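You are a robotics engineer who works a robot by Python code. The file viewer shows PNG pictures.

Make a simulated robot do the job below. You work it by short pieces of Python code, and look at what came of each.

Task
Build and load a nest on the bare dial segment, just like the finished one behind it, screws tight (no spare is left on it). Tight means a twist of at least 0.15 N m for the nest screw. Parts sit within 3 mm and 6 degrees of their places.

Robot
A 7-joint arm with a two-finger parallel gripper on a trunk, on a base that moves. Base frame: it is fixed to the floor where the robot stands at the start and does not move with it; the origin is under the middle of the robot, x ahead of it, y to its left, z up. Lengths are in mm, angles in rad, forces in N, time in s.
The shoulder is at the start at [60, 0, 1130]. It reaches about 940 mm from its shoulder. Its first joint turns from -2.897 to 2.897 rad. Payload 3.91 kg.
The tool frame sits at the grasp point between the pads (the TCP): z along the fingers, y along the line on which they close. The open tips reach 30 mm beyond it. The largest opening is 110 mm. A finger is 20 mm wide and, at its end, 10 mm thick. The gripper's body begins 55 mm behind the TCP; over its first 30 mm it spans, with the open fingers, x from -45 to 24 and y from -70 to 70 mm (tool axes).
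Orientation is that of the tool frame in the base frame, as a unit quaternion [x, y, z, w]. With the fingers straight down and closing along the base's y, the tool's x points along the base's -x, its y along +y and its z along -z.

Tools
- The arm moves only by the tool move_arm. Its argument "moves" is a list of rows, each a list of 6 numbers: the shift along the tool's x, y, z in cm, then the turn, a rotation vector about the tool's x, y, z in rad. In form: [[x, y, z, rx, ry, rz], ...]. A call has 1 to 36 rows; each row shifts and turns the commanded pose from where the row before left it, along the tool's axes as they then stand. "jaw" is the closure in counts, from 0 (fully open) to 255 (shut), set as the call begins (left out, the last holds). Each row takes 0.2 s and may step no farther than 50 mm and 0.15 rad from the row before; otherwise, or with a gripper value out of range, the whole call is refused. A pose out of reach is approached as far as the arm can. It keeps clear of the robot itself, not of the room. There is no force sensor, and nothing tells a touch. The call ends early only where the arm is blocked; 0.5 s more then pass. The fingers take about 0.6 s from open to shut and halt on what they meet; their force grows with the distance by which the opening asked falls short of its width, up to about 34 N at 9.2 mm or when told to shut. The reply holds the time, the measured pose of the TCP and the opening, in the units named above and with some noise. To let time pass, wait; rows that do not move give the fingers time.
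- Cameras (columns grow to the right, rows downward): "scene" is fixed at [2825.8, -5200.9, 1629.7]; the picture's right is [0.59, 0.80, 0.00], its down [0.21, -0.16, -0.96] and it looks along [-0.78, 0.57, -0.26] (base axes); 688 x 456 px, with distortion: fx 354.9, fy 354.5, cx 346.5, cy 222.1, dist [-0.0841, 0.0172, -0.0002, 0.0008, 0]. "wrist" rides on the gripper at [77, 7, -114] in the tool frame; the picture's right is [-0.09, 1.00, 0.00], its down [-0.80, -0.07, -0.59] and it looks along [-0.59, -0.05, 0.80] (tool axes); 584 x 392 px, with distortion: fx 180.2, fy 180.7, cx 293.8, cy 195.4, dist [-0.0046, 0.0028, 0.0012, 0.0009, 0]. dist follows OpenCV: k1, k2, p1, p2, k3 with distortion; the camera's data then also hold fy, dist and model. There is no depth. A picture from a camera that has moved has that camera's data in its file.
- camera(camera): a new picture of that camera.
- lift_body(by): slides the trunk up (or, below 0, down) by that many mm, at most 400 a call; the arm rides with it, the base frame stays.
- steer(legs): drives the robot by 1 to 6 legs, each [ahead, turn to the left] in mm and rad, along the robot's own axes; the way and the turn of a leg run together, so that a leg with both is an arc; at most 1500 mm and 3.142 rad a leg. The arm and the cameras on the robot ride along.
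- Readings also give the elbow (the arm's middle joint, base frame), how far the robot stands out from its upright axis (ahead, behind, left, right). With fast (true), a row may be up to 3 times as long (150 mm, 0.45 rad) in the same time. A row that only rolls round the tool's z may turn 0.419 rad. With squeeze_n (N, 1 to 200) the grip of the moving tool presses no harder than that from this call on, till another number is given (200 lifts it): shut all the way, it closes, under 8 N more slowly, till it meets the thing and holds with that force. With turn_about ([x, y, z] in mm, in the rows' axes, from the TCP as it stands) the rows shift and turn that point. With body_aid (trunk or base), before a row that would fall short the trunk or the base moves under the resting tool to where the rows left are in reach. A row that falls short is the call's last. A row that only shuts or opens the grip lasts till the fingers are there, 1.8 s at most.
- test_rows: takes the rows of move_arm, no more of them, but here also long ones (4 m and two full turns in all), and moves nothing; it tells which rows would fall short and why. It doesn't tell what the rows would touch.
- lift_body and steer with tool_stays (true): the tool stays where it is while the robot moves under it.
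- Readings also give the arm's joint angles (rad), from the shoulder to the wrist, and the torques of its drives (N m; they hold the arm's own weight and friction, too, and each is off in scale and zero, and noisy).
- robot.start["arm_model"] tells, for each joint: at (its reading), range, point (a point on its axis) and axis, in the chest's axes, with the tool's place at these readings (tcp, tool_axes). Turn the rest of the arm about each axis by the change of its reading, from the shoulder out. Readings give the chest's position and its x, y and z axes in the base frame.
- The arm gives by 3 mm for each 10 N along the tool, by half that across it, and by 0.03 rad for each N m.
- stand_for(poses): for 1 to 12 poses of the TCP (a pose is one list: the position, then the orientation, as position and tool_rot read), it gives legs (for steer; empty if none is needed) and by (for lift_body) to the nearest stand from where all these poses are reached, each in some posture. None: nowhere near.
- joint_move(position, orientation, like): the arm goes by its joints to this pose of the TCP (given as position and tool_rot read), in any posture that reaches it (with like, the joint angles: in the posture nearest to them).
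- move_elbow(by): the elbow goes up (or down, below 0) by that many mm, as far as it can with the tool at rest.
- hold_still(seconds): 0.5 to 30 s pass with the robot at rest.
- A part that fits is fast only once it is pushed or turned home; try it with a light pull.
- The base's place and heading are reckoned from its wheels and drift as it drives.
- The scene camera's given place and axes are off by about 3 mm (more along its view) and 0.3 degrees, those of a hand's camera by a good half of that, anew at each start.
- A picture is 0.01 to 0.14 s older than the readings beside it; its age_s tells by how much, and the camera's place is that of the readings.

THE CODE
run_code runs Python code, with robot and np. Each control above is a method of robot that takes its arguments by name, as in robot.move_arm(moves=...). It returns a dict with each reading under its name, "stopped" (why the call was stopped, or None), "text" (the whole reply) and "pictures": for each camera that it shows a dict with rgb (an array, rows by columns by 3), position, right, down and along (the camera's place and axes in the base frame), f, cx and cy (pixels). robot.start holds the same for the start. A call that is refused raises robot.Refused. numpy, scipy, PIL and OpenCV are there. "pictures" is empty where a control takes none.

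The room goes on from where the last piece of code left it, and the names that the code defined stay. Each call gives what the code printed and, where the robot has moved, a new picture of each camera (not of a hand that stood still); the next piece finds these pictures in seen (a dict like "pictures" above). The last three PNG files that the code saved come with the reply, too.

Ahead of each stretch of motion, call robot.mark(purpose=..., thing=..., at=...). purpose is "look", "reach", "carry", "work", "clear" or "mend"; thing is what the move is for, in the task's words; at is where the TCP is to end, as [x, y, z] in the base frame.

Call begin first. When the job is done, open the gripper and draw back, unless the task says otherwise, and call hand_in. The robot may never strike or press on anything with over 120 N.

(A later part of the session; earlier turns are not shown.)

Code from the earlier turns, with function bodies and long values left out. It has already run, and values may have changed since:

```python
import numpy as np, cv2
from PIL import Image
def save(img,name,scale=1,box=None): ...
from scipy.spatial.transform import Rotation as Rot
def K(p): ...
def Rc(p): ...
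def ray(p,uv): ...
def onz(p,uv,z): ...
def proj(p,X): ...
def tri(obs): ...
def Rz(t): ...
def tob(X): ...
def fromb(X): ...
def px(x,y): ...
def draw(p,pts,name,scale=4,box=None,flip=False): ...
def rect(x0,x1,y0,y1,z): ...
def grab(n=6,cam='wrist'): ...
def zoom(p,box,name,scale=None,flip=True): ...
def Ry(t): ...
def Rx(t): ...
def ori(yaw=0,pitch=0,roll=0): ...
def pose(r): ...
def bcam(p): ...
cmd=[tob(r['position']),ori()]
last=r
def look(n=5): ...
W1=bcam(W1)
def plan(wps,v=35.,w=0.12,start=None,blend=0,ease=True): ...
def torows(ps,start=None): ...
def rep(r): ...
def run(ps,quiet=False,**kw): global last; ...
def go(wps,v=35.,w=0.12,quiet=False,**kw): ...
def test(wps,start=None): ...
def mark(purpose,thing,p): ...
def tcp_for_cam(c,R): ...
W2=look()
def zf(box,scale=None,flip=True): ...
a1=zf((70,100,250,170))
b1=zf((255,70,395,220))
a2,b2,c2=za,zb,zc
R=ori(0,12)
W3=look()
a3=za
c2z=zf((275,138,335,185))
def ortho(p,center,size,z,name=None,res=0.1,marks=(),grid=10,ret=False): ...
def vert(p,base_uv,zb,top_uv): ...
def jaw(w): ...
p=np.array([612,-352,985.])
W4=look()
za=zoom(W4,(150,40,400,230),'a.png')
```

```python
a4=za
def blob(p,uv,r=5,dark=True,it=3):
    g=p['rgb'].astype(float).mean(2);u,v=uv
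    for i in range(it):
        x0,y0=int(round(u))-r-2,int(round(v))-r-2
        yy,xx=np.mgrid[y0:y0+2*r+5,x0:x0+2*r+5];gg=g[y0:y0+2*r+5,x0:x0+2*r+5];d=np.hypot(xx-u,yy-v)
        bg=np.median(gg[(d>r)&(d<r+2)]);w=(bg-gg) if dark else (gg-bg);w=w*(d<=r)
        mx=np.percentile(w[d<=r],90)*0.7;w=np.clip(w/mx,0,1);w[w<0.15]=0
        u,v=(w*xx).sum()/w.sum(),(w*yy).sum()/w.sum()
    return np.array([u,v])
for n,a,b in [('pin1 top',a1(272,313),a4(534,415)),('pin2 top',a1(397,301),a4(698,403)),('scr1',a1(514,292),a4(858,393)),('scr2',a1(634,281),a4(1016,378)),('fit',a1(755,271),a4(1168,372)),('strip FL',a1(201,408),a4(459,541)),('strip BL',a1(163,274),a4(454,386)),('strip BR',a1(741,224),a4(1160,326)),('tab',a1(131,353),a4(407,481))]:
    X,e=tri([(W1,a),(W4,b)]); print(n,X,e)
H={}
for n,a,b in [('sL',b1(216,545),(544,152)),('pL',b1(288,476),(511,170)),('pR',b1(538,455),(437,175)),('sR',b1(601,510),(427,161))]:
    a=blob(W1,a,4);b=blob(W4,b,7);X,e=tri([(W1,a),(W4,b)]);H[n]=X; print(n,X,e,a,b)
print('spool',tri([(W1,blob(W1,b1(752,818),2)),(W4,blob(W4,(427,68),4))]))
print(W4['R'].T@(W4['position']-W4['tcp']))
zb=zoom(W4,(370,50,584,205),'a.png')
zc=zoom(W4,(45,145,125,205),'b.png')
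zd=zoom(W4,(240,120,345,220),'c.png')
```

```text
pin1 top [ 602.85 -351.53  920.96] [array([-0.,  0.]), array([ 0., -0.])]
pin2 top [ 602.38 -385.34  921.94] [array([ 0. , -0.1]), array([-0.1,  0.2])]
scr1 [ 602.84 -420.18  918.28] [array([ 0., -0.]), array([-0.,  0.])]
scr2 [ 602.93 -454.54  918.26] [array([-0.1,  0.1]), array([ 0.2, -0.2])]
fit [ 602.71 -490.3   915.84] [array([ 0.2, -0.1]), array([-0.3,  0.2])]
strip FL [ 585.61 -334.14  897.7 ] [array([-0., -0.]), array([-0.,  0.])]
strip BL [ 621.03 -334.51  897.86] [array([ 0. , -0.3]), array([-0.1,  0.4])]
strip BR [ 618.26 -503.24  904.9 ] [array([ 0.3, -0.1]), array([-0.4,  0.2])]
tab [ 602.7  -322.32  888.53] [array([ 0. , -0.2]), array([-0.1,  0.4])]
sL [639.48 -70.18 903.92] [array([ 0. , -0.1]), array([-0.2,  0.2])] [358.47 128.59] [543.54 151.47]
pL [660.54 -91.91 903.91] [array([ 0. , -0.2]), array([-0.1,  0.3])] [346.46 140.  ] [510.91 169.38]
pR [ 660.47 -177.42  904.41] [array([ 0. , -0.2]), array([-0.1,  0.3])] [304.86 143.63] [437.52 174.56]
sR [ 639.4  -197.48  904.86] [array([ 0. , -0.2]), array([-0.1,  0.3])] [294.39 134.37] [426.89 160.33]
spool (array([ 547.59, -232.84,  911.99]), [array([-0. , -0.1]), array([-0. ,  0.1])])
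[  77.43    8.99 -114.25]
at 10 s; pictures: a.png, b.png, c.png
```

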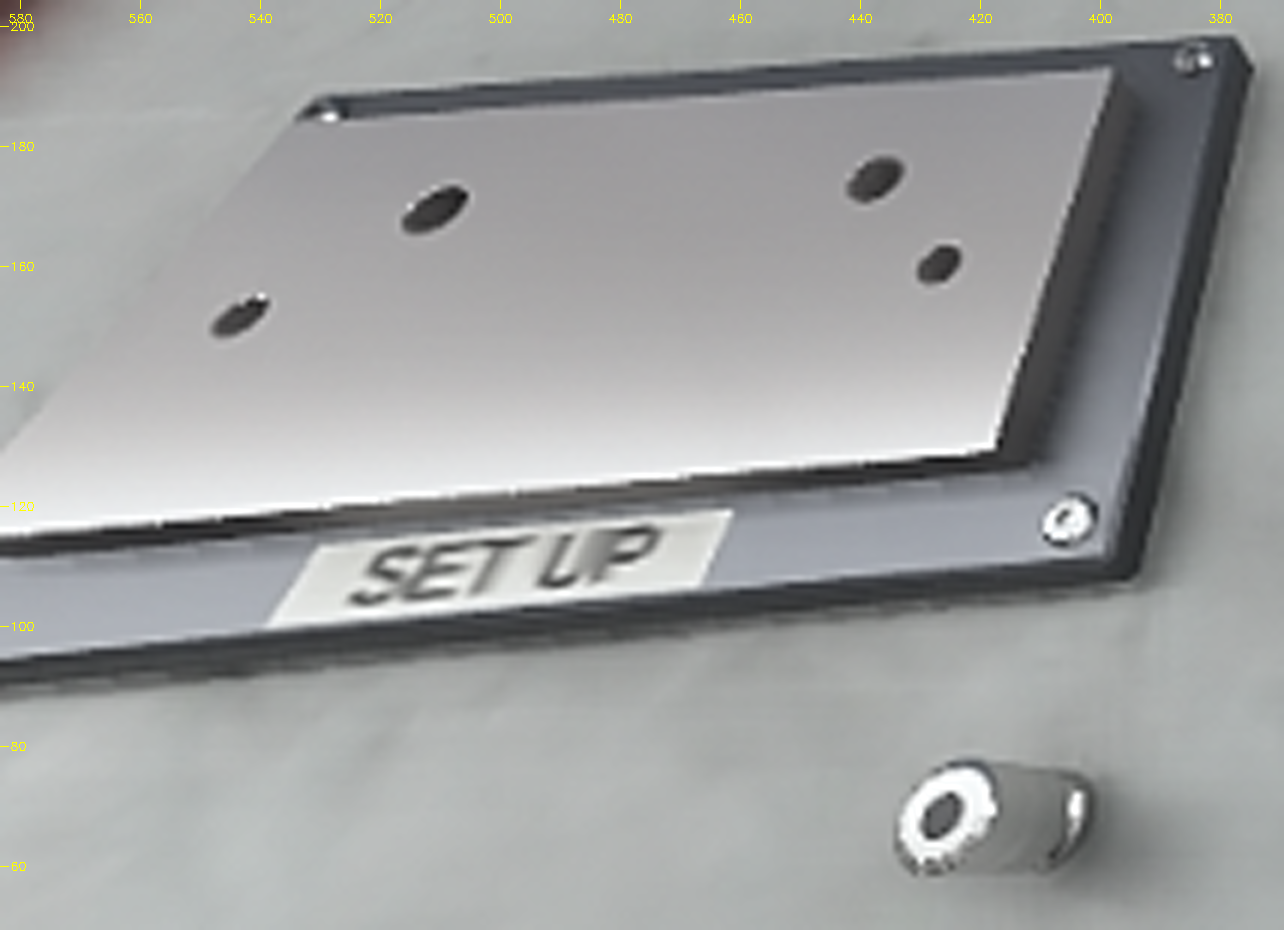

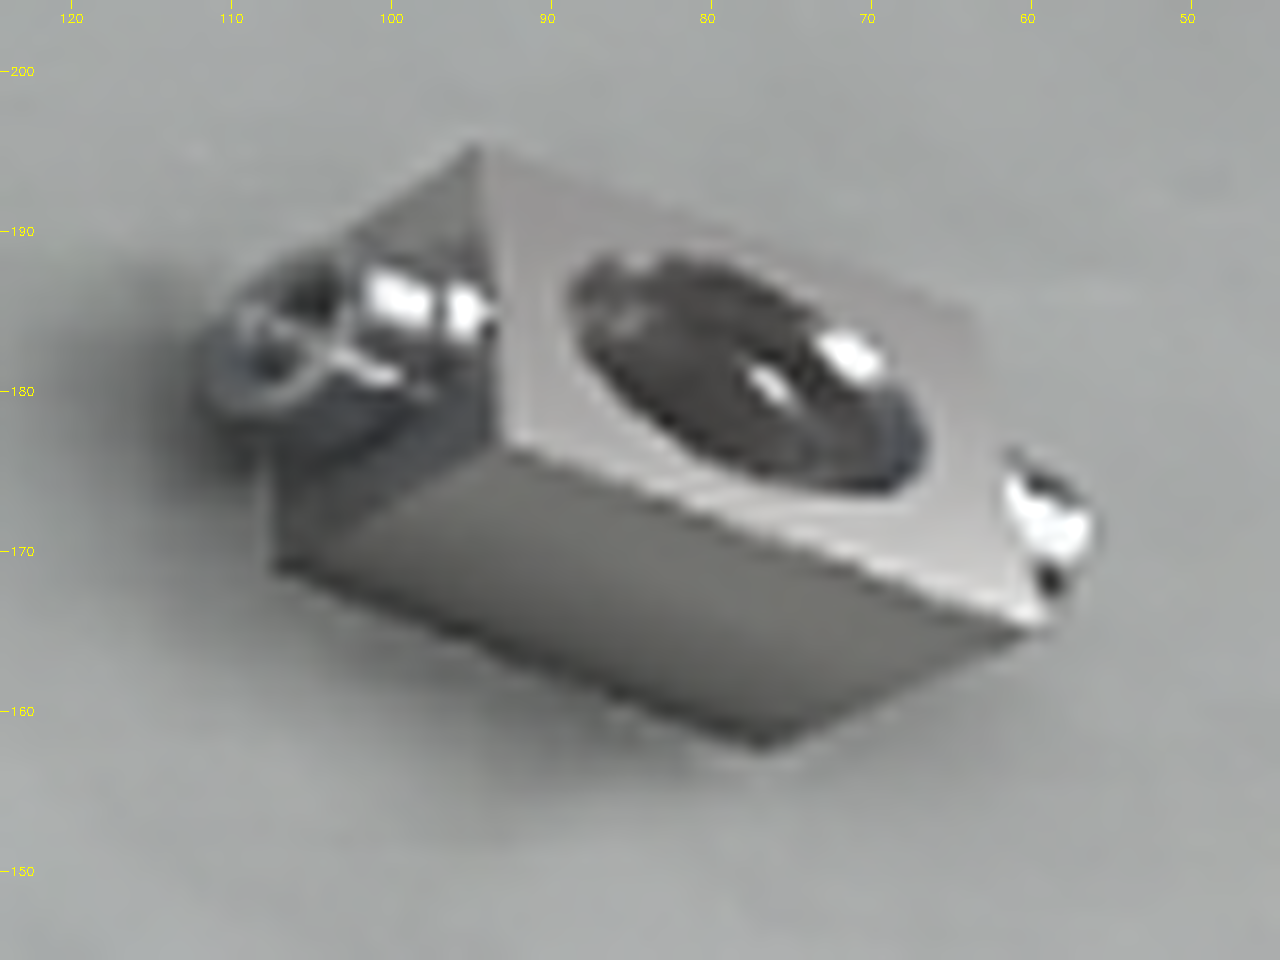

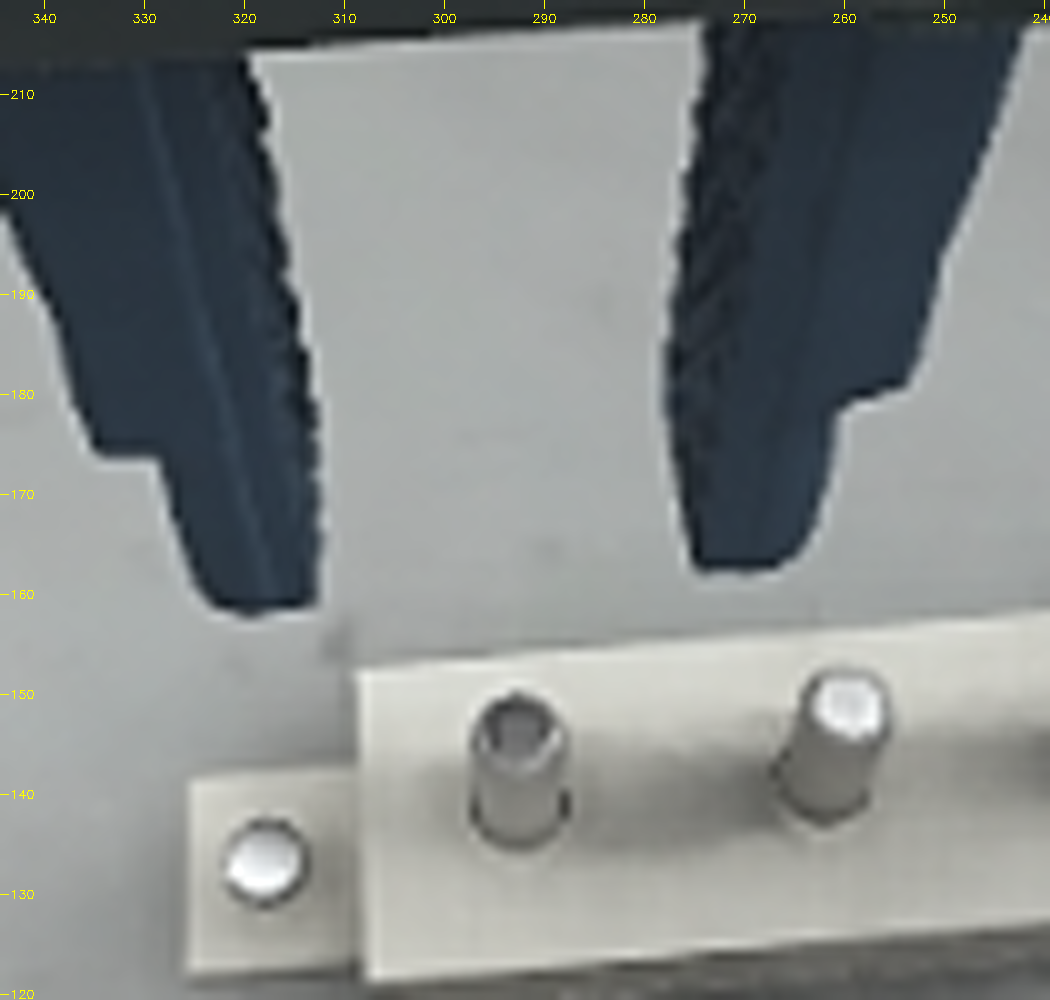

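```python
Rm=None
for n,p in [('W1',W1),('W2',W2),('W3',W3),('W4',W4)]:
    M=p['R'].T@Rc(p)
    if Rm is None: Rm=M
    print(n,p['R'].T@(p['position']-p['tcp']),np.degrees(Rot.from_matrix(M@Rm.T).as_rotvec()))
    if 'cmd' in p: print('    vs cmd',p['cmd'][1].T@(p['position']-p['cmd'][0]),np.degrees(Rot.from_matrix(p['cmd'][1].T@Rc(p)@Rm.T).as_rotvec()))
print(Rm.round(4).tolist())
def toolcam(p,t=np.array([77.4,7.4,-113.6]),M=None):
    M=Rm if M is None else M
    q=dict(p);q['position']=np.array(t,float);q['right'],q['down'],q['along']=M.T;return q
def fingers(w,z0=-55):
    out=[]
    for sg in (-1,1):
        y=sg*w/2
        out.append([[10,y,z0],[10,y,30],[-10,y,30],[-10,y,z0]])
        out.append([[10,y,30],[10,y+sg*10,30]])
    return out
draw(toolcam(W4),fingers(31.6)+[[[0,0,30]],[[0,0,0]]],'a.png',10,(240,130,345,220),flip=True)
draw(toolcam(W3),fingers(110.1)+[[[0,0,30]],[[0,0,0]]],'b.png',5,(170,130,420,230),flip=True)
```

```text
W1 [  77.85    7.16 -112.57] [0. 0. 0.]
W2 [  76.11    7.71 -113.32] [0.15 0.15 0.13]
    vs cmd [  78.35    7.46 -114.29] [0.21 0.38 0.17]
W3 [  78.24    8.44 -112.67] [0.19 0.05 0.15]
    vs cmd [  79.41    7.79 -111.75] [0.18 0.49 0.06]
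W4 [  77.43    8.99 -114.25] [0.24 0.04 0.16]
    vs cmd [  78.24    7.83 -113.4 ] [ 0.27 -0.07 -0.  ]
[[-0.0852, -0.801, -0.5926], [0.9964, -0.0705, -0.048], [-0.0033, -0.5945, 0.8041]]
at 10 s; pictures: a.png, b.png
```

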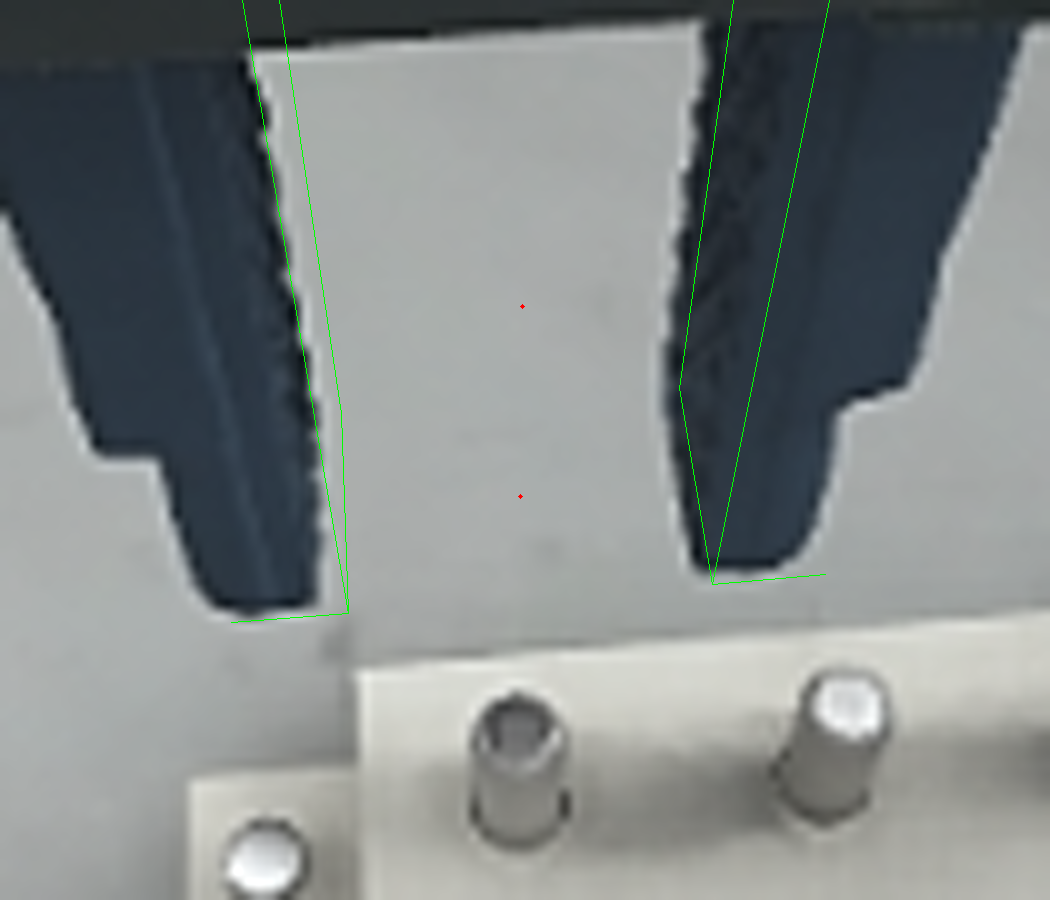

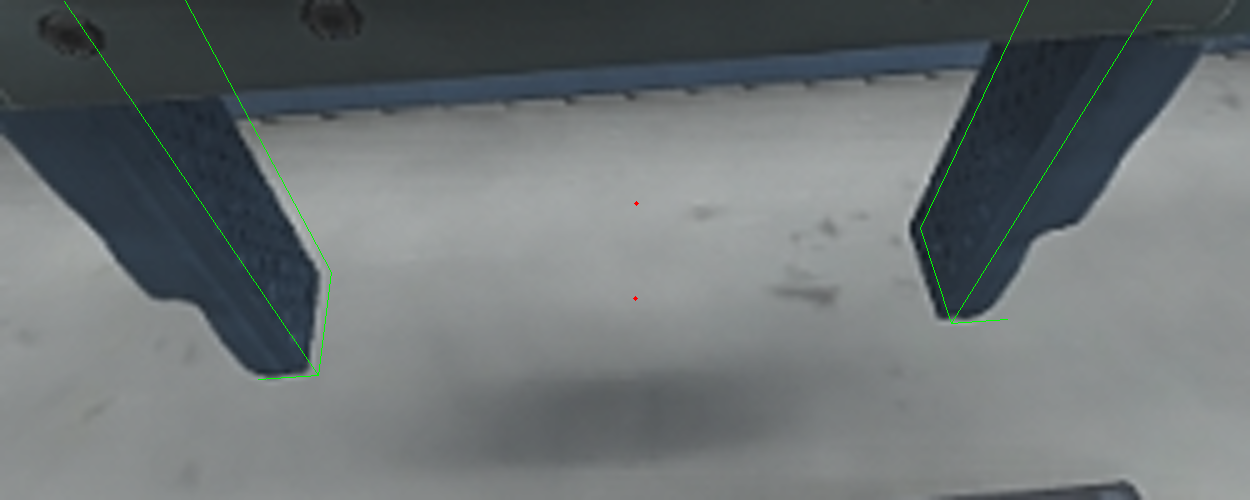

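```python
ims=[]
for p in (W1,W2,W3,W4):
    im,A,L=ortho(p,(800,-230),(660,1200),877,res=1.0,ret=True);ims.append(im)
Image.fromarray(np.vstack([ims[0],ims[3]])).save('a.png')
Image.fromarray(np.vstack([ims[1],ims[2]])).save('b.png')
```

```text
at 10 s; pictures: a.png, b.png
```

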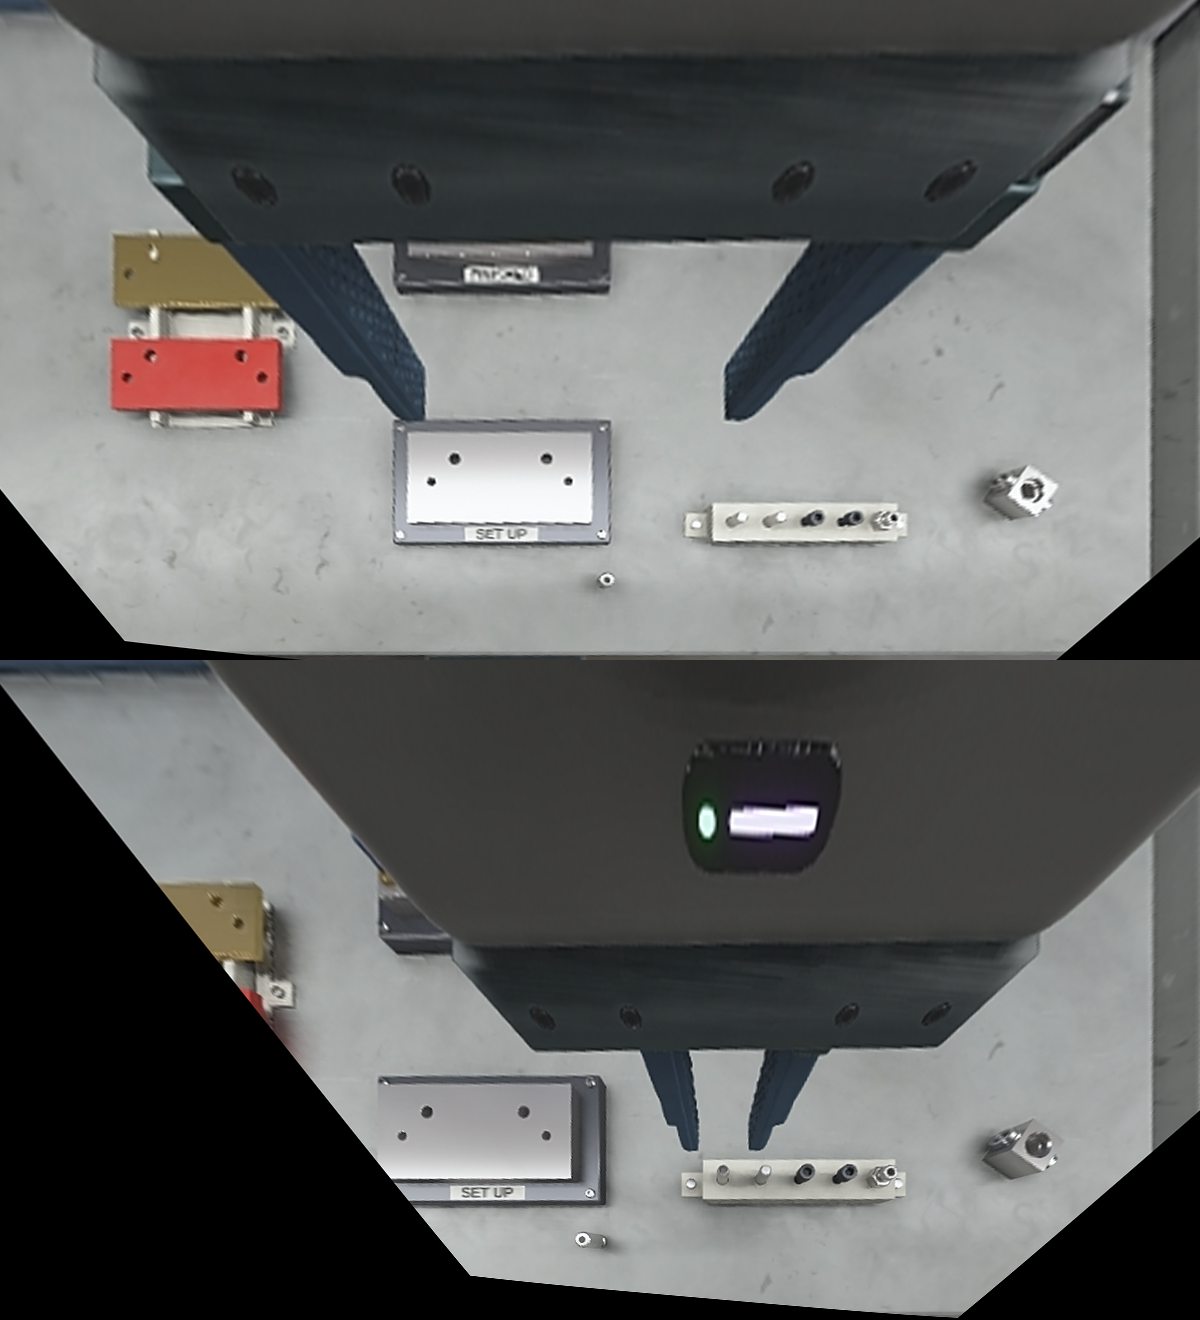

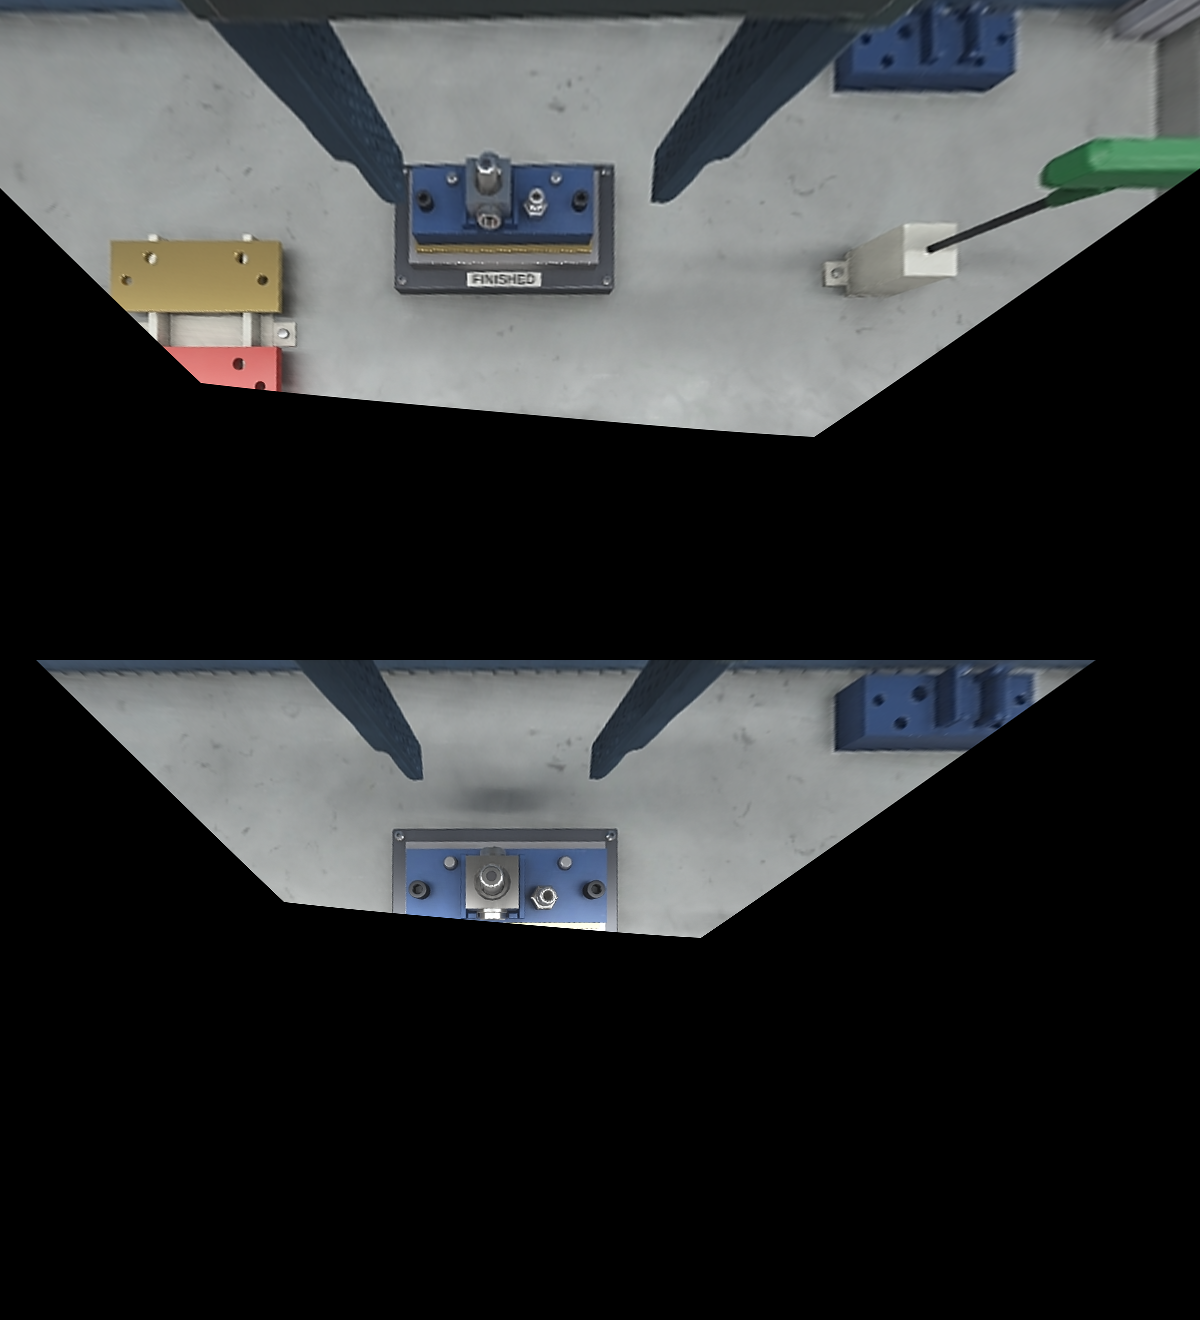

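```python
from scipy.optimize import least_squares
def benchim(p,z=877):
    im,A,L=ortho(p,(800,-230),(660,1200),z,res=1.0,ret=True)
    g=im.astype(np.float32).mean(2)
    ok=(g>105)&(g<225)&((im.max(2).astype(int)-im.min(2))<16)
    gr=np.hypot(cv2.Sobel(g,cv2.CV_32F,1,0,ksize=3),cv2.Sobel(g,cv2.CV_32F,0,1,ksize=3))/8
    ok&=gr<14
    ok&=(A[:,None]>490)&(A[:,None]<1105)&(L[None]>-770)
    for a0,a1_,l0,l1 in [(575,725,-250,-5),(825,985,-250,-10),(575,640,-545,-305),(600,680,-700,-600),(530,570,-255,-200),(690,910,65,270),(1030,1130,-670,-455),(825,920,-600,-445)]:
        ok&=~((A[:,None]>a0)&(A[:,None]<a1_)&(L[None]>l0)&(L[None]<l1))
    ok=cv2.erode(ok.astype(np.uint8),np.ones((13,13),np.uint8))>0
    h=cv2.GaussianBlur(g,(0,0),1.3)-cv2.GaussianBlur(g,(0,0),4.0)
    return h,ok,A,L
def matches(p,q,z=877,hs=16,sr=7,thr=0.72):
    h1,o1,A,L=benchim(p,z);h2,o2,_,_=benchim(q,z);out=[]
    for i in range(hs+sr,h1.shape[0]-hs-sr,hs):
        for j in range(hs+sr,h1.shape[1]-hs-sr,hs):
            sl=np.s_[i-hs:i+hs+1,j-hs:j+hs+1]
            if not(o1[sl].all() and o2[sl].all()) or h1[sl].std()<0.5: continue
            m=cv2.matchTemplate(h2[i-hs-sr:i+hs+sr+1,j-hs-sr:j+hs+sr+1],h1[sl],cv2.TM_CCOEFF_NORMED)
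            y,x=np.unravel_index(m.argmax(),m.shape)
            if m[y,x]<thr or min(y,x)==0 or max(y,x)==2*sr: continue
            dy=(m[y-1,x]-m[y+1,x])/2/(m[y-1,x]-2*m[y,x]+m[y+1,x]);dx=(m[y,x-1]-m[y,x+1])/2/(m[y,x-1]-2*m[y,x]+m[y,x+1])
            X1=[A[i],L[j],z];X2=[A[i]-(y-sr+dy),L[j]-(x-sr+dx),z]
            out.append((proj(p,X1)[0],proj(q,X2)[0]))
    return out
V=[W1,W2,W3,W4];MM={}
for i in range(4):
    for j in range(i+1,4):
        m=matches(V[i],V[j]);print(i,j,len(m))
        if m: MM[i,j]=np.array(m)
def adj(p,g,d=np.zeros(6)):
    q=dict(p);M=Rc(p);Rt=M@Rm.T
    M2=Rot.from_rotvec(np.radians(d[3:])).as_matrix()@Rt@Rot.from_rotvec(np.radians(g[3:6])).as_matrix()@Rm
    q['position']=p['position']+Rt@g[:3]+d[:3];q['right'],q['down'],q['along']=M2.T
    if len(g)>6: q['f']=p['f']*(1+g[6]);q['fy']=p['fy']*(1+g[6]);q['cx']=p['cx']+g[7];q['cy']=p['cy']+g[8]
    return q
def fit(V,MM,sp=0.5,sr=0.05,show=True):
    n=len(V)
    def res(x):
        Q=[adj(V[i],np.r_[0,0,0,x[1:4]],x[4+6*i:10+6*i]) for i in range(n)];o=[]
        for (i,j),m in MM.items():
            X=onz(Q[i],m[:,0],x[0]);o.append((proj(Q[j],X)-m[:,1]).ravel()/0.3)
        o.append(x[1:4]/0.2);o.append((x[4:].reshape(n,6)/np.r_[[sp]*3,[sr]*3]).ravel())
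        return np.concatenate(o)
    s_=least_squares(res,np.r_[877,np.zeros(3+6*n)],loss='soft_l1')
    if show: print('cost',s_.cost,'med',np.median(abs(s_.fun))*0.3,'z',s_.x[0],'mount rot',s_.x[1:4]);print(s_.x[4:].reshape(n,6))
    return s_.x
x=fit(V,MM,0.01,0.001);x=fit(V,MM,0.7,0.1)
```

```text
0 1 16
0 2 0
0 3 88
1 2 55
1 3 47
2 3 13
cost 340.91195386359243 med 0.16098814873308243 z 878.658213867942 mount rot [-0.1  -0.25  0.2 ]
[[ 0.    0.01  0.    0.   -0.    0.  ]
 [ 0.    0.44  0.01  0.   -0.    0.06]
 [-0.01 -0.01  0.   -0.    0.   -0.  ]
 [ 0.   -0.46 -0.01 -0.    0.   -0.  ]]
cost 80.02386847907874 med 0.11292760533672208 z 877.1236933625294 mount rot [-0.05 -0.05  0.07]
[[ 0.49  1.21  0.01 -0.15  0.   -0.04]
 [-0.15  0.16  0.47  0.03  0.02  0.05]
 [-0.39 -0.1  -0.43 -0.01 -0.03 -0.  ]
 [ 0.08 -1.98 -0.04  0.08 -0.01 -0.02]]
at 10 s; pictures: none, as the robot has not moved
```

```python
VA=[adj(V[i],np.r_[0,0,0,x[1:4]],x[4+6*i:10+6*i]) for i in range(4)]
A1,A2,A3,A4=VA
for n,a,b in [('pin1 top',a1(272,313),zd(519,728)),('pin2 top',a1(397,301),zd(849,706)),('scr1',a1(514,292),a4(858,393)),('scr2',a1(634,281),a4(1016,378)),('fit',a1(755,271),a4(1168,372)),('strip FL',a1(201,408),a4(459,541)),('strip BL',a1(163,274),a4(454,386))]:
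    X,e=tri([(A1,a),(A4,b)]); print(n,X,e)
for n,a,b in [('sL',b1(216,545),(544,152)),('pL',b1(288,476),(511,170)),('pR',b1(538,455),(437,175)),('sR',b1(601,510),(427,161))]:
    a=blob(W1,a,4);b=blob(W4,b,7);X,e=tri([(A1,a),(A4,b)]);H[n]=X; print(n,X,e)
for n,a,b in [('pinL top',a2(415,176),a3(420,370)),('pinR top',a2(826,143),a3(1012,312)),('scrR top',a2(939,198),a3(1234,455)),('fit top',c2z(938,440),a3(982,530)),('spool top',c2z(395,215),a3(642,432)),('body BR',c2z(643,166),a3(772,300)),('nest BR',a2(964,100),a3(1178,223)),('seg BR',a2(990,112),a3(1157,190)),('base BR',a2(1036,91),a3(1180,130))]:
    X,e=tri([(A2,a),(A3,b)]); print('fin',n,X,e)
Rm0=Rm.copy()
Rm=Rot.from_rotvec(np.radians([0.16,0.08,0.12])).as_matrix()@Rm0
f5=zf((170,130,420,230),5);f10=zf((240,130,345,220),10)
obs=[([10,55.05,30],f5(308,374)),([-10,55.05,30],f5(319,272)),([10,-55.05,30],f5(939,320)),([-10,-55.05,30],f5(910,225)),([10,15.8,30],f10(316,610)),([10,-15.8,30],f10(694,576)),([-10,15.8,30],f10(319,410)),([-10,-15.8,30],f10(662,385))]
s_=least_squares(lambda t:np.concatenate([proj(toolcam(W4,t),X)[0]-uv for X,uv in obs]),[77,6,-114]);TM=s_.x;print(TM,s_.fun)
def vt(p):
    R=Rc(p)@Rm.T;return p['position']-R@TM,R
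def tc(p): return toolcam(p,TM,Rm)
for p in V: print(vt(p)[0],p['tcp'],p.get('cmd',[0])[0])
```

```text
pin1 top [ 604.68 -353.36  916.76] [array([-0. ,  0.2]), array([ 0.1, -0.3])]
pin2 top [ 604.42 -388.42  916.43] [array([-0.,  0.]), array([ 0., -0.])]
scr1 [ 604.81 -423.96  912.68] [array([-0. ,  0.1]), array([ 0.1, -0.2])]
scr2 [ 604.95 -459.4   912.28] [array([-0.2,  0.3]), array([ 0.4, -0.5])]
fit [ 604.45 -495.49  910.47] [array([-0.,  0.]), array([ 0.1, -0. ])]
strip FL [ 586.99 -335.52  893.35] [array([0., 0.]), array([ 0. , -0.1])]
strip BL [ 622.89 -335.92  893.86] [array([ 0. , -0.2]), array([-0.1,  0.3])]
sL [640.95 -69.52 902.91] [array([ 0. , -0.1]), array([-0.1,  0.1])]
pL [662.16 -91.3  902.74] [array([ 0., -0.]), array([-0. ,  0.1])]
pR [ 662.31 -177.09  902.47] [array([ 0. , -0.1]), array([-0.1,  0.1])]
sR [ 641.12 -197.21  902.66] [array([ 0. , -0.1]), array([-0.1,  0.1])]
fin pinL top [911.84 -91.89 925.84] [array([0.1, 0. ]), array([-0.2, -0. ])]
fin pinR top [ 911.65 -178.29  925.89] [array([ 0.1, -0.1]), array([-0.3,  0.3])]
fin scrR top [ 890.72 -198.13  931.26] [array([ 0., -0.]), array([-0.1,  0.1])]
fin fit top [ 884.74 -161.13  940.84] [array([-0.,  0.]), array([ 0., -0.])]
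fin spool top [ 892.74 -123.85  960.7 ] [array([-0.1,  0. ]), array([ 0.2, -0. ])]
fin body BR [ 909.62 -141.02  945.23] [array([ 0., -0.]), array([-0.,  0.])]
fin nest BR [ 923.12 -210.63  922.89] [array([ 0.2, -0.2]), array([-0.3,  0.4])]
fin seg BR [ 938.05 -222.15  901.02] [array([ 0.1, -0.1]), array([-0.3,  0.3])]
fin base BR [ 955.07 -239.55  888.72] [array([-0.1,  0.1]), array([ 0.2, -0.2])]
[  77.6     6.06 -113.39] [ 0.42  0.22 -0.08  0.3  -0.23 -0.26  0.12 -0.19 -0.96  0.09  0.43 -0.34 -0.05  0.07  0.37  0.12]
[ 601.07 -195.   1155.67] [ 601.15 -196.58 1156.4 ] 0
[ 812.6  -150.75 1064.71] [ 811.24 -152.42 1064.6 ] [ 814.02 -152.   1064.5 ]
[ 964.91 -133.23  973.81] [ 965.36 -135.5   974.6 ] [ 967.02 -135.    976.5 ]
[ 611.67 -350.27  985.22] [ 611.44 -353.    984.3 ] [ 612. -352.  985.]
at 10 s; pictures: none, as the robot has not moved
```

```python
X=onz(W4,[zd(519,730)],916.7)[0];t,Rt=vt(W4);print(X,X-t)
tgt=cmd[0]+(X-t);tgt[2]=cmd[0][2]+(931.5-t[2])
mark("reach","first dowel pin",tgt)
go([(tgt+[0,0,25],ori()),(tgt,ori())],v=25)
W5=look()
print(vt(W5)[0],np.degrees(Rot.from_matrix(vt(W5)[1]@cmd[1].T).as_rotvec()))
def cyl(c,r,z0,z1,n=24):
    t=np.linspace(0,2*np.pi,n+1)
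    return [np.c_[c[0]+r*np.cos(t),c[1]+r*np.sin(t),np.full(n+1,z)] for z in (z0,z1)]
draw(tc(W5),cyl((0,0),5,14.8,38),'b.png',10,(240,130,345,220),flip=True)
z5=zoom(W5,(240,130,345,220),'a.png',10)
```

```text
[ 604.56 -351.77  916.7 ] [ -7.11  -1.5  -68.52]
t 10.9 tcp [ 605.74 -354.71  932.1 ] err [ 0.85 -1.21  0.82] rot err deg [-0.14 -0.08  0.16] w 31.6 stopped None
   q [0.658, 0.665, -0.024, 1.885, 0.024, 0.592, -0.7] tau [-1.36, -16.47, 0.27, -6.89, 0.07, 0.09, 0.05] chest z 1129.9
[ 607.71 -351.7   931.61] [-0.13 -0.06 -0.  ]
at 11 s; pictures: scene, wrist, b.png, a.png
```

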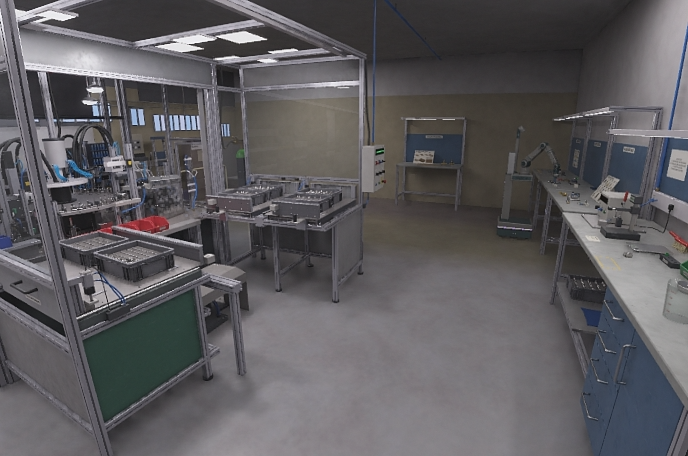

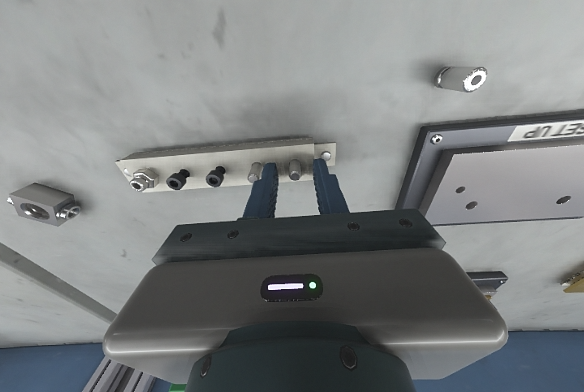

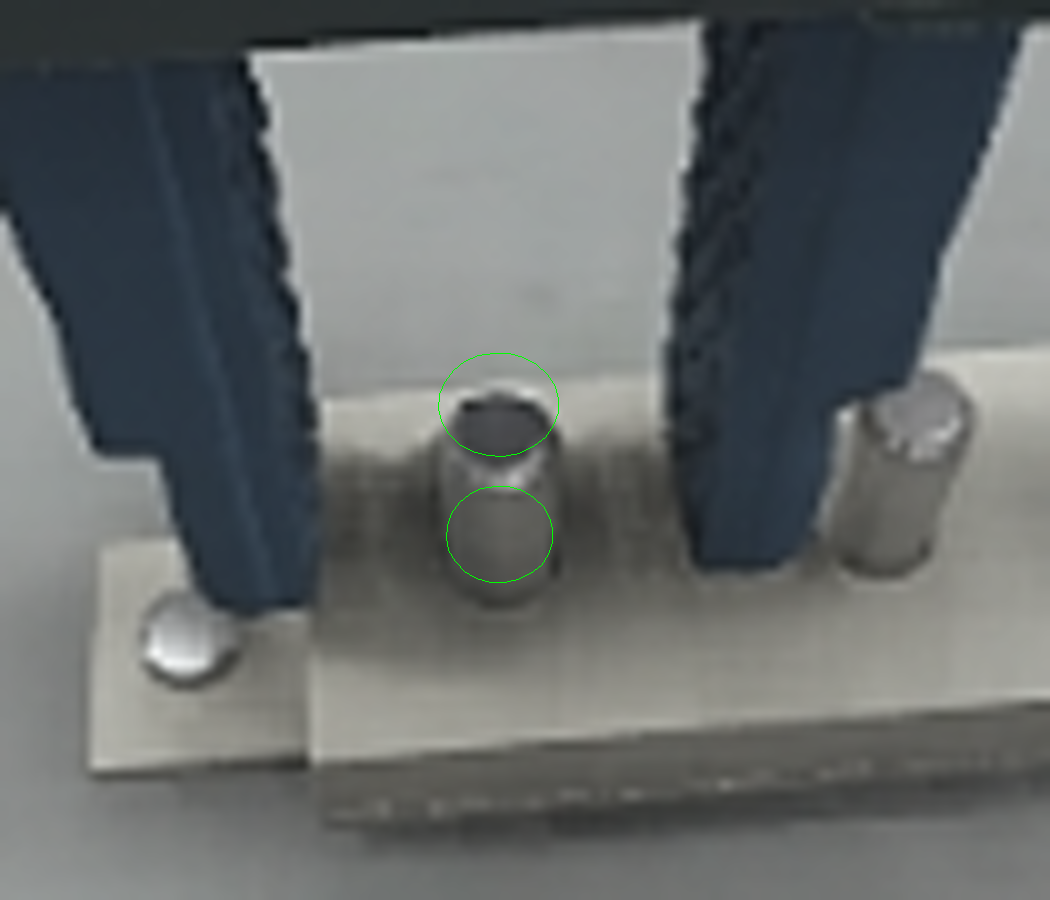

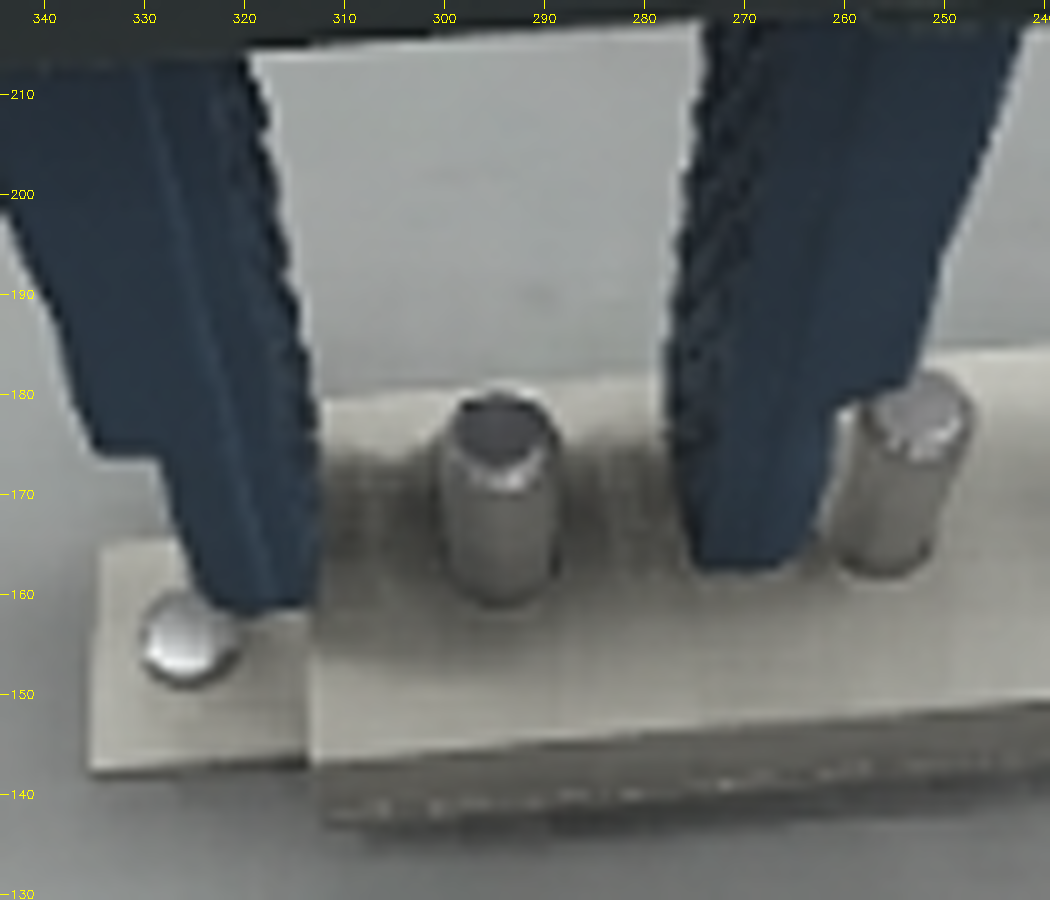

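```python
def grip(j,**kw):
    global last
    r=robot.move_arm(moves=[[0,0,0,0,0,0]],jaw=j,**kw);last=r;rep(r);return r
grip(255)
W6=look()
V=[W1,W2,W3,W4,W5,W6]
for j in (4,5):
    for i in range(j):
        m=matches(V[i],V[j]);print(i,j,len(m),end=' | ')
        if m: MM[i,j]=np.array(m)
x=fit(V,MM,0.8,0.1)
VA=[adj(V[i],np.r_[0,0,0,x[1:4]],x[4+6*i:10+6*i]) for i in range(len(V))]
for p,q in zip(V,VA): print(vt(q)[0],vt(p)[0],p['tcp'],p.get('cmd',[0])[0])
z6=zoom(W6,(240,130,345,220),'a.png',10)
```

```text
t 11.4 tcp [ 605.82 -354.76  932.1 ] err [ 0.93 -1.26  0.82] rot err deg [-0.14 -0.08  0.16] w 8.7 stopped None
   q [0.658, 0.663, -0.024, 1.885, 0.024, 0.592, -0.7] tau [-0.91, -16.58, 0.6, -6.79, 0.12, 0.16, -0.04] chest z 1129.9
0 4 59 | 1 4 31 | 2 4 14 | 3 4 116 | 0 5 60 | 1 5 28 | 2 5 11 | 3 5 115 | 4 5 114 | cost 266.6553406207046 med 0.10329212430201551 z 877.4315406877915 mount rot [-0.1   0.01  0.15]
[[ 1.22  1.9  -0.51 -0.12 -0.01 -0.06]
 [ 0.05  0.48  0.26  0.04  0.    0.02]
 [-0.52  0.15 -0.45 -0.02 -0.03 -0.07]
 [ 0.3  -0.52 -0.3   0.07 -0.04 -0.05]
 [-0.26 -0.53  0.46  0.02  0.05  0.06]
 [-0.35 -0.48  0.56  0.01  0.04  0.06]]
[ 602.27 -193.45 1155.17] [ 601.07 -195.   1155.67] [ 601.15 -196.58 1156.4 ] 0
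[ 812.63 -150.18 1064.94] [ 812.6  -150.75 1064.71] [ 811.24 -152.42 1064.6 ] [ 814.02 -152.   1064.5 ]
[ 964.41 -133.25  973.4 ] [ 964.91 -133.23  973.81] [ 965.36 -135.5   974.6 ] [ 967.02 -135.    976.5 ]
[ 612.02 -350.73  984.95] [ 611.67 -350.27  985.22] [ 611.44 -353.    984.3 ] [ 612. -352.  985.]
[ 607.33 -352.12  931.98] [ 607.71 -351.7   931.61] [ 605.74 -354.71  932.1 ] [ 604.89 -353.5   931.28]
[ 607.37 -352.17  931.91] [ 607.82 -351.77  931.43] [ 605.82 -354.76  932.1 ] [ 604.89 -353.5   931.28]
at 11 s; pictures: scene, wrist, a.png
```

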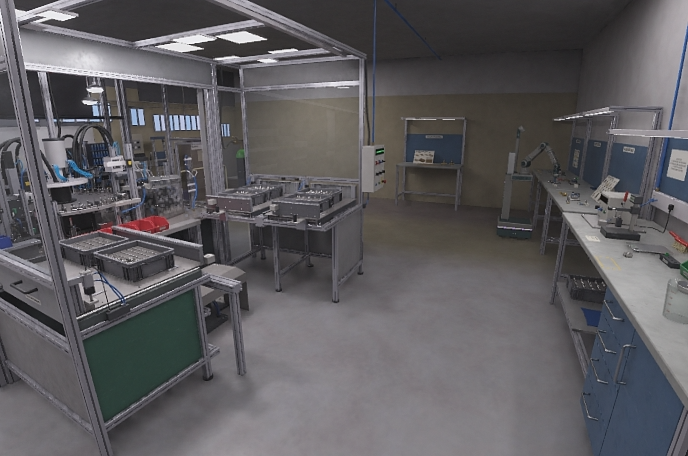

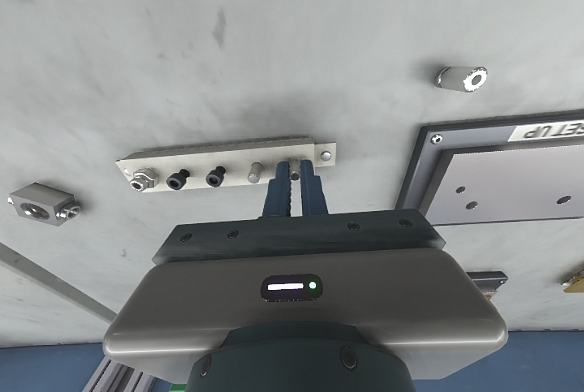

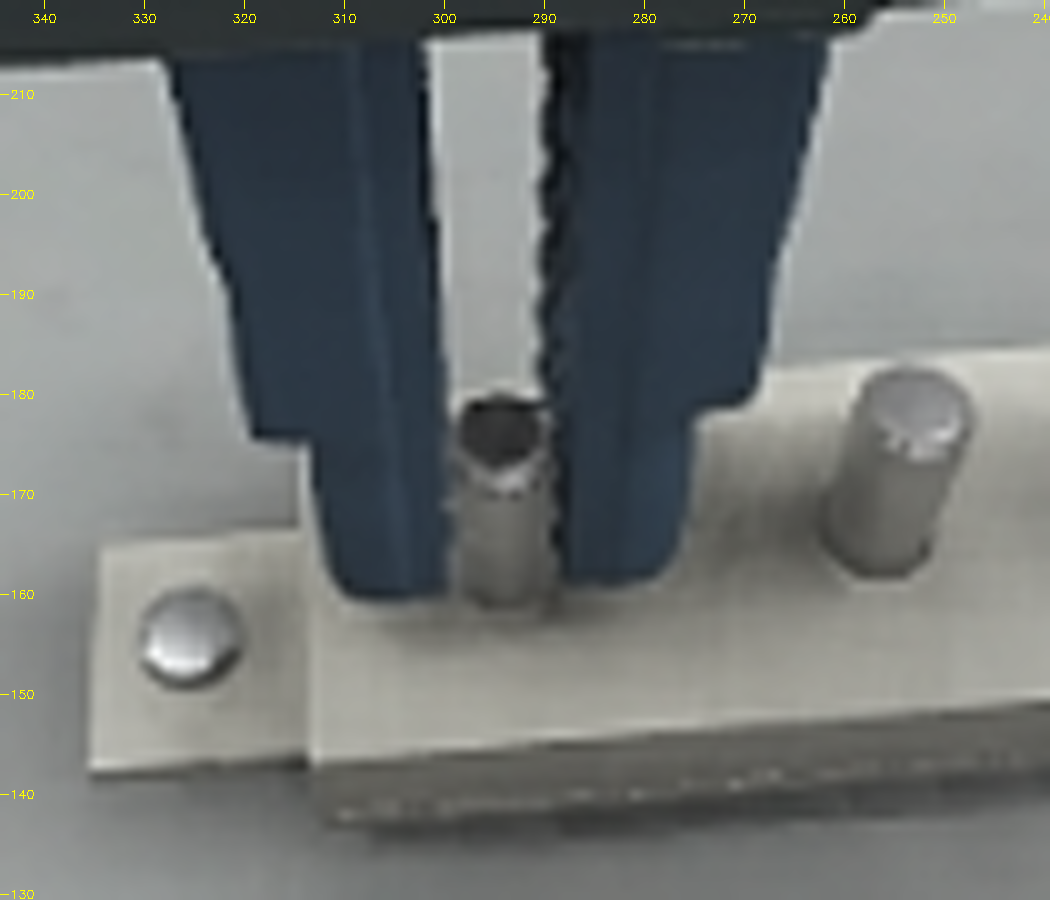

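```python
A1,A2,A3,A4,A5,A6=VA
P1,e=tri([(A1,a1(272,313)),(A4,zd(519,728)),(A5,z5(499,428))]);print(P1,e)
P2,e=tri([(A1,a1(397,301)),(A4,zd(849,706)),(A5,z5(916,408))]);print(P2,e)
for n,a,b,c in [('sL',b1(216,545),(544,152),None),('pL',b1(288,476),(511,170),(563,200)),('pR',b1(538,455),(437,175),(471,205)),('sR',b1(601,510),(427,161),(460,190))]:
    o=[(A1,blob(W1,a,4)),(A4,blob(W4,b,7))]+([(A5,blob(W5,c,9))] if c else [])
    X,e=tri(o);H[n]=X; print(n,X,e)
t6,R6=vt(A6);pin_t=R6.T@(P1-t6);print('pin top in tool',pin_t)
tgt=cmd[0]+np.r_[(H['pL']-P1)[:2],0];tgt[2]=966
tgt[0]+=1.0
mark("carry","first dowel pin",[tgt[0],tgt[1],941])
c=cmd[0].copy()
run(plan([(c+[0,0,24],ori())],v=12,ease=False)+plan([(c+[0,0,40],ori()),(c+[8,30,50],ori()),(tgt+[-4,-20,12],ori()),(tgt,ori())],v=40,start=(c+[0,0,24],ori())))
W7=look()
z7=zoom(W7,(250,115,340,195),'a.png',12)
```

```text
[ 604.58 -351.87  917.43] [array([-0.1,  0.2]), array([ 0.1, -0.2]), array([ 0.1, -0.3])]
[ 604.28 -386.86  916.51] [array([0., 0.]), array([ 0. , -0.1]), array([-0.1,  0.1])]
sL [641.31 -68.91 903.34] [array([ 0. , -0.1]), array([-0.1,  0.1])]
pL [662.37 -90.68 903.19] [array([ 0. , -0.1]), array([0. , 0.1]), array([-0.1,  0.1])]
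pR [ 662.33 -176.24  902.9 ] [array([ 0. , -0.1]), array([-0. ,  0.1]), array([-0.1,  0.1])]
sR [ 641.19 -196.27  903.07] [array([ 0. , -0.1]), array([-0. ,  0.1]), array([-0.,  0.])]
pin top in tool [ 2.8   0.31 14.48]
t 14.1 tcp [665.06 -91.6  964.5 ] err [ 1.38  0.72 -1.5 ] rot err deg [-0.14 -0.08  0.16] w 8.7 stopped None
   q [0.096, 0.515, -0.009, 2.047, 0.003, 0.579, -0.108] tau [-0.18, -14.91, 0.95, -6.0, 0.26, 0.02, -0.03] chest z 1130.0
at 14 s; pictures: scene, wrist, a.png
```

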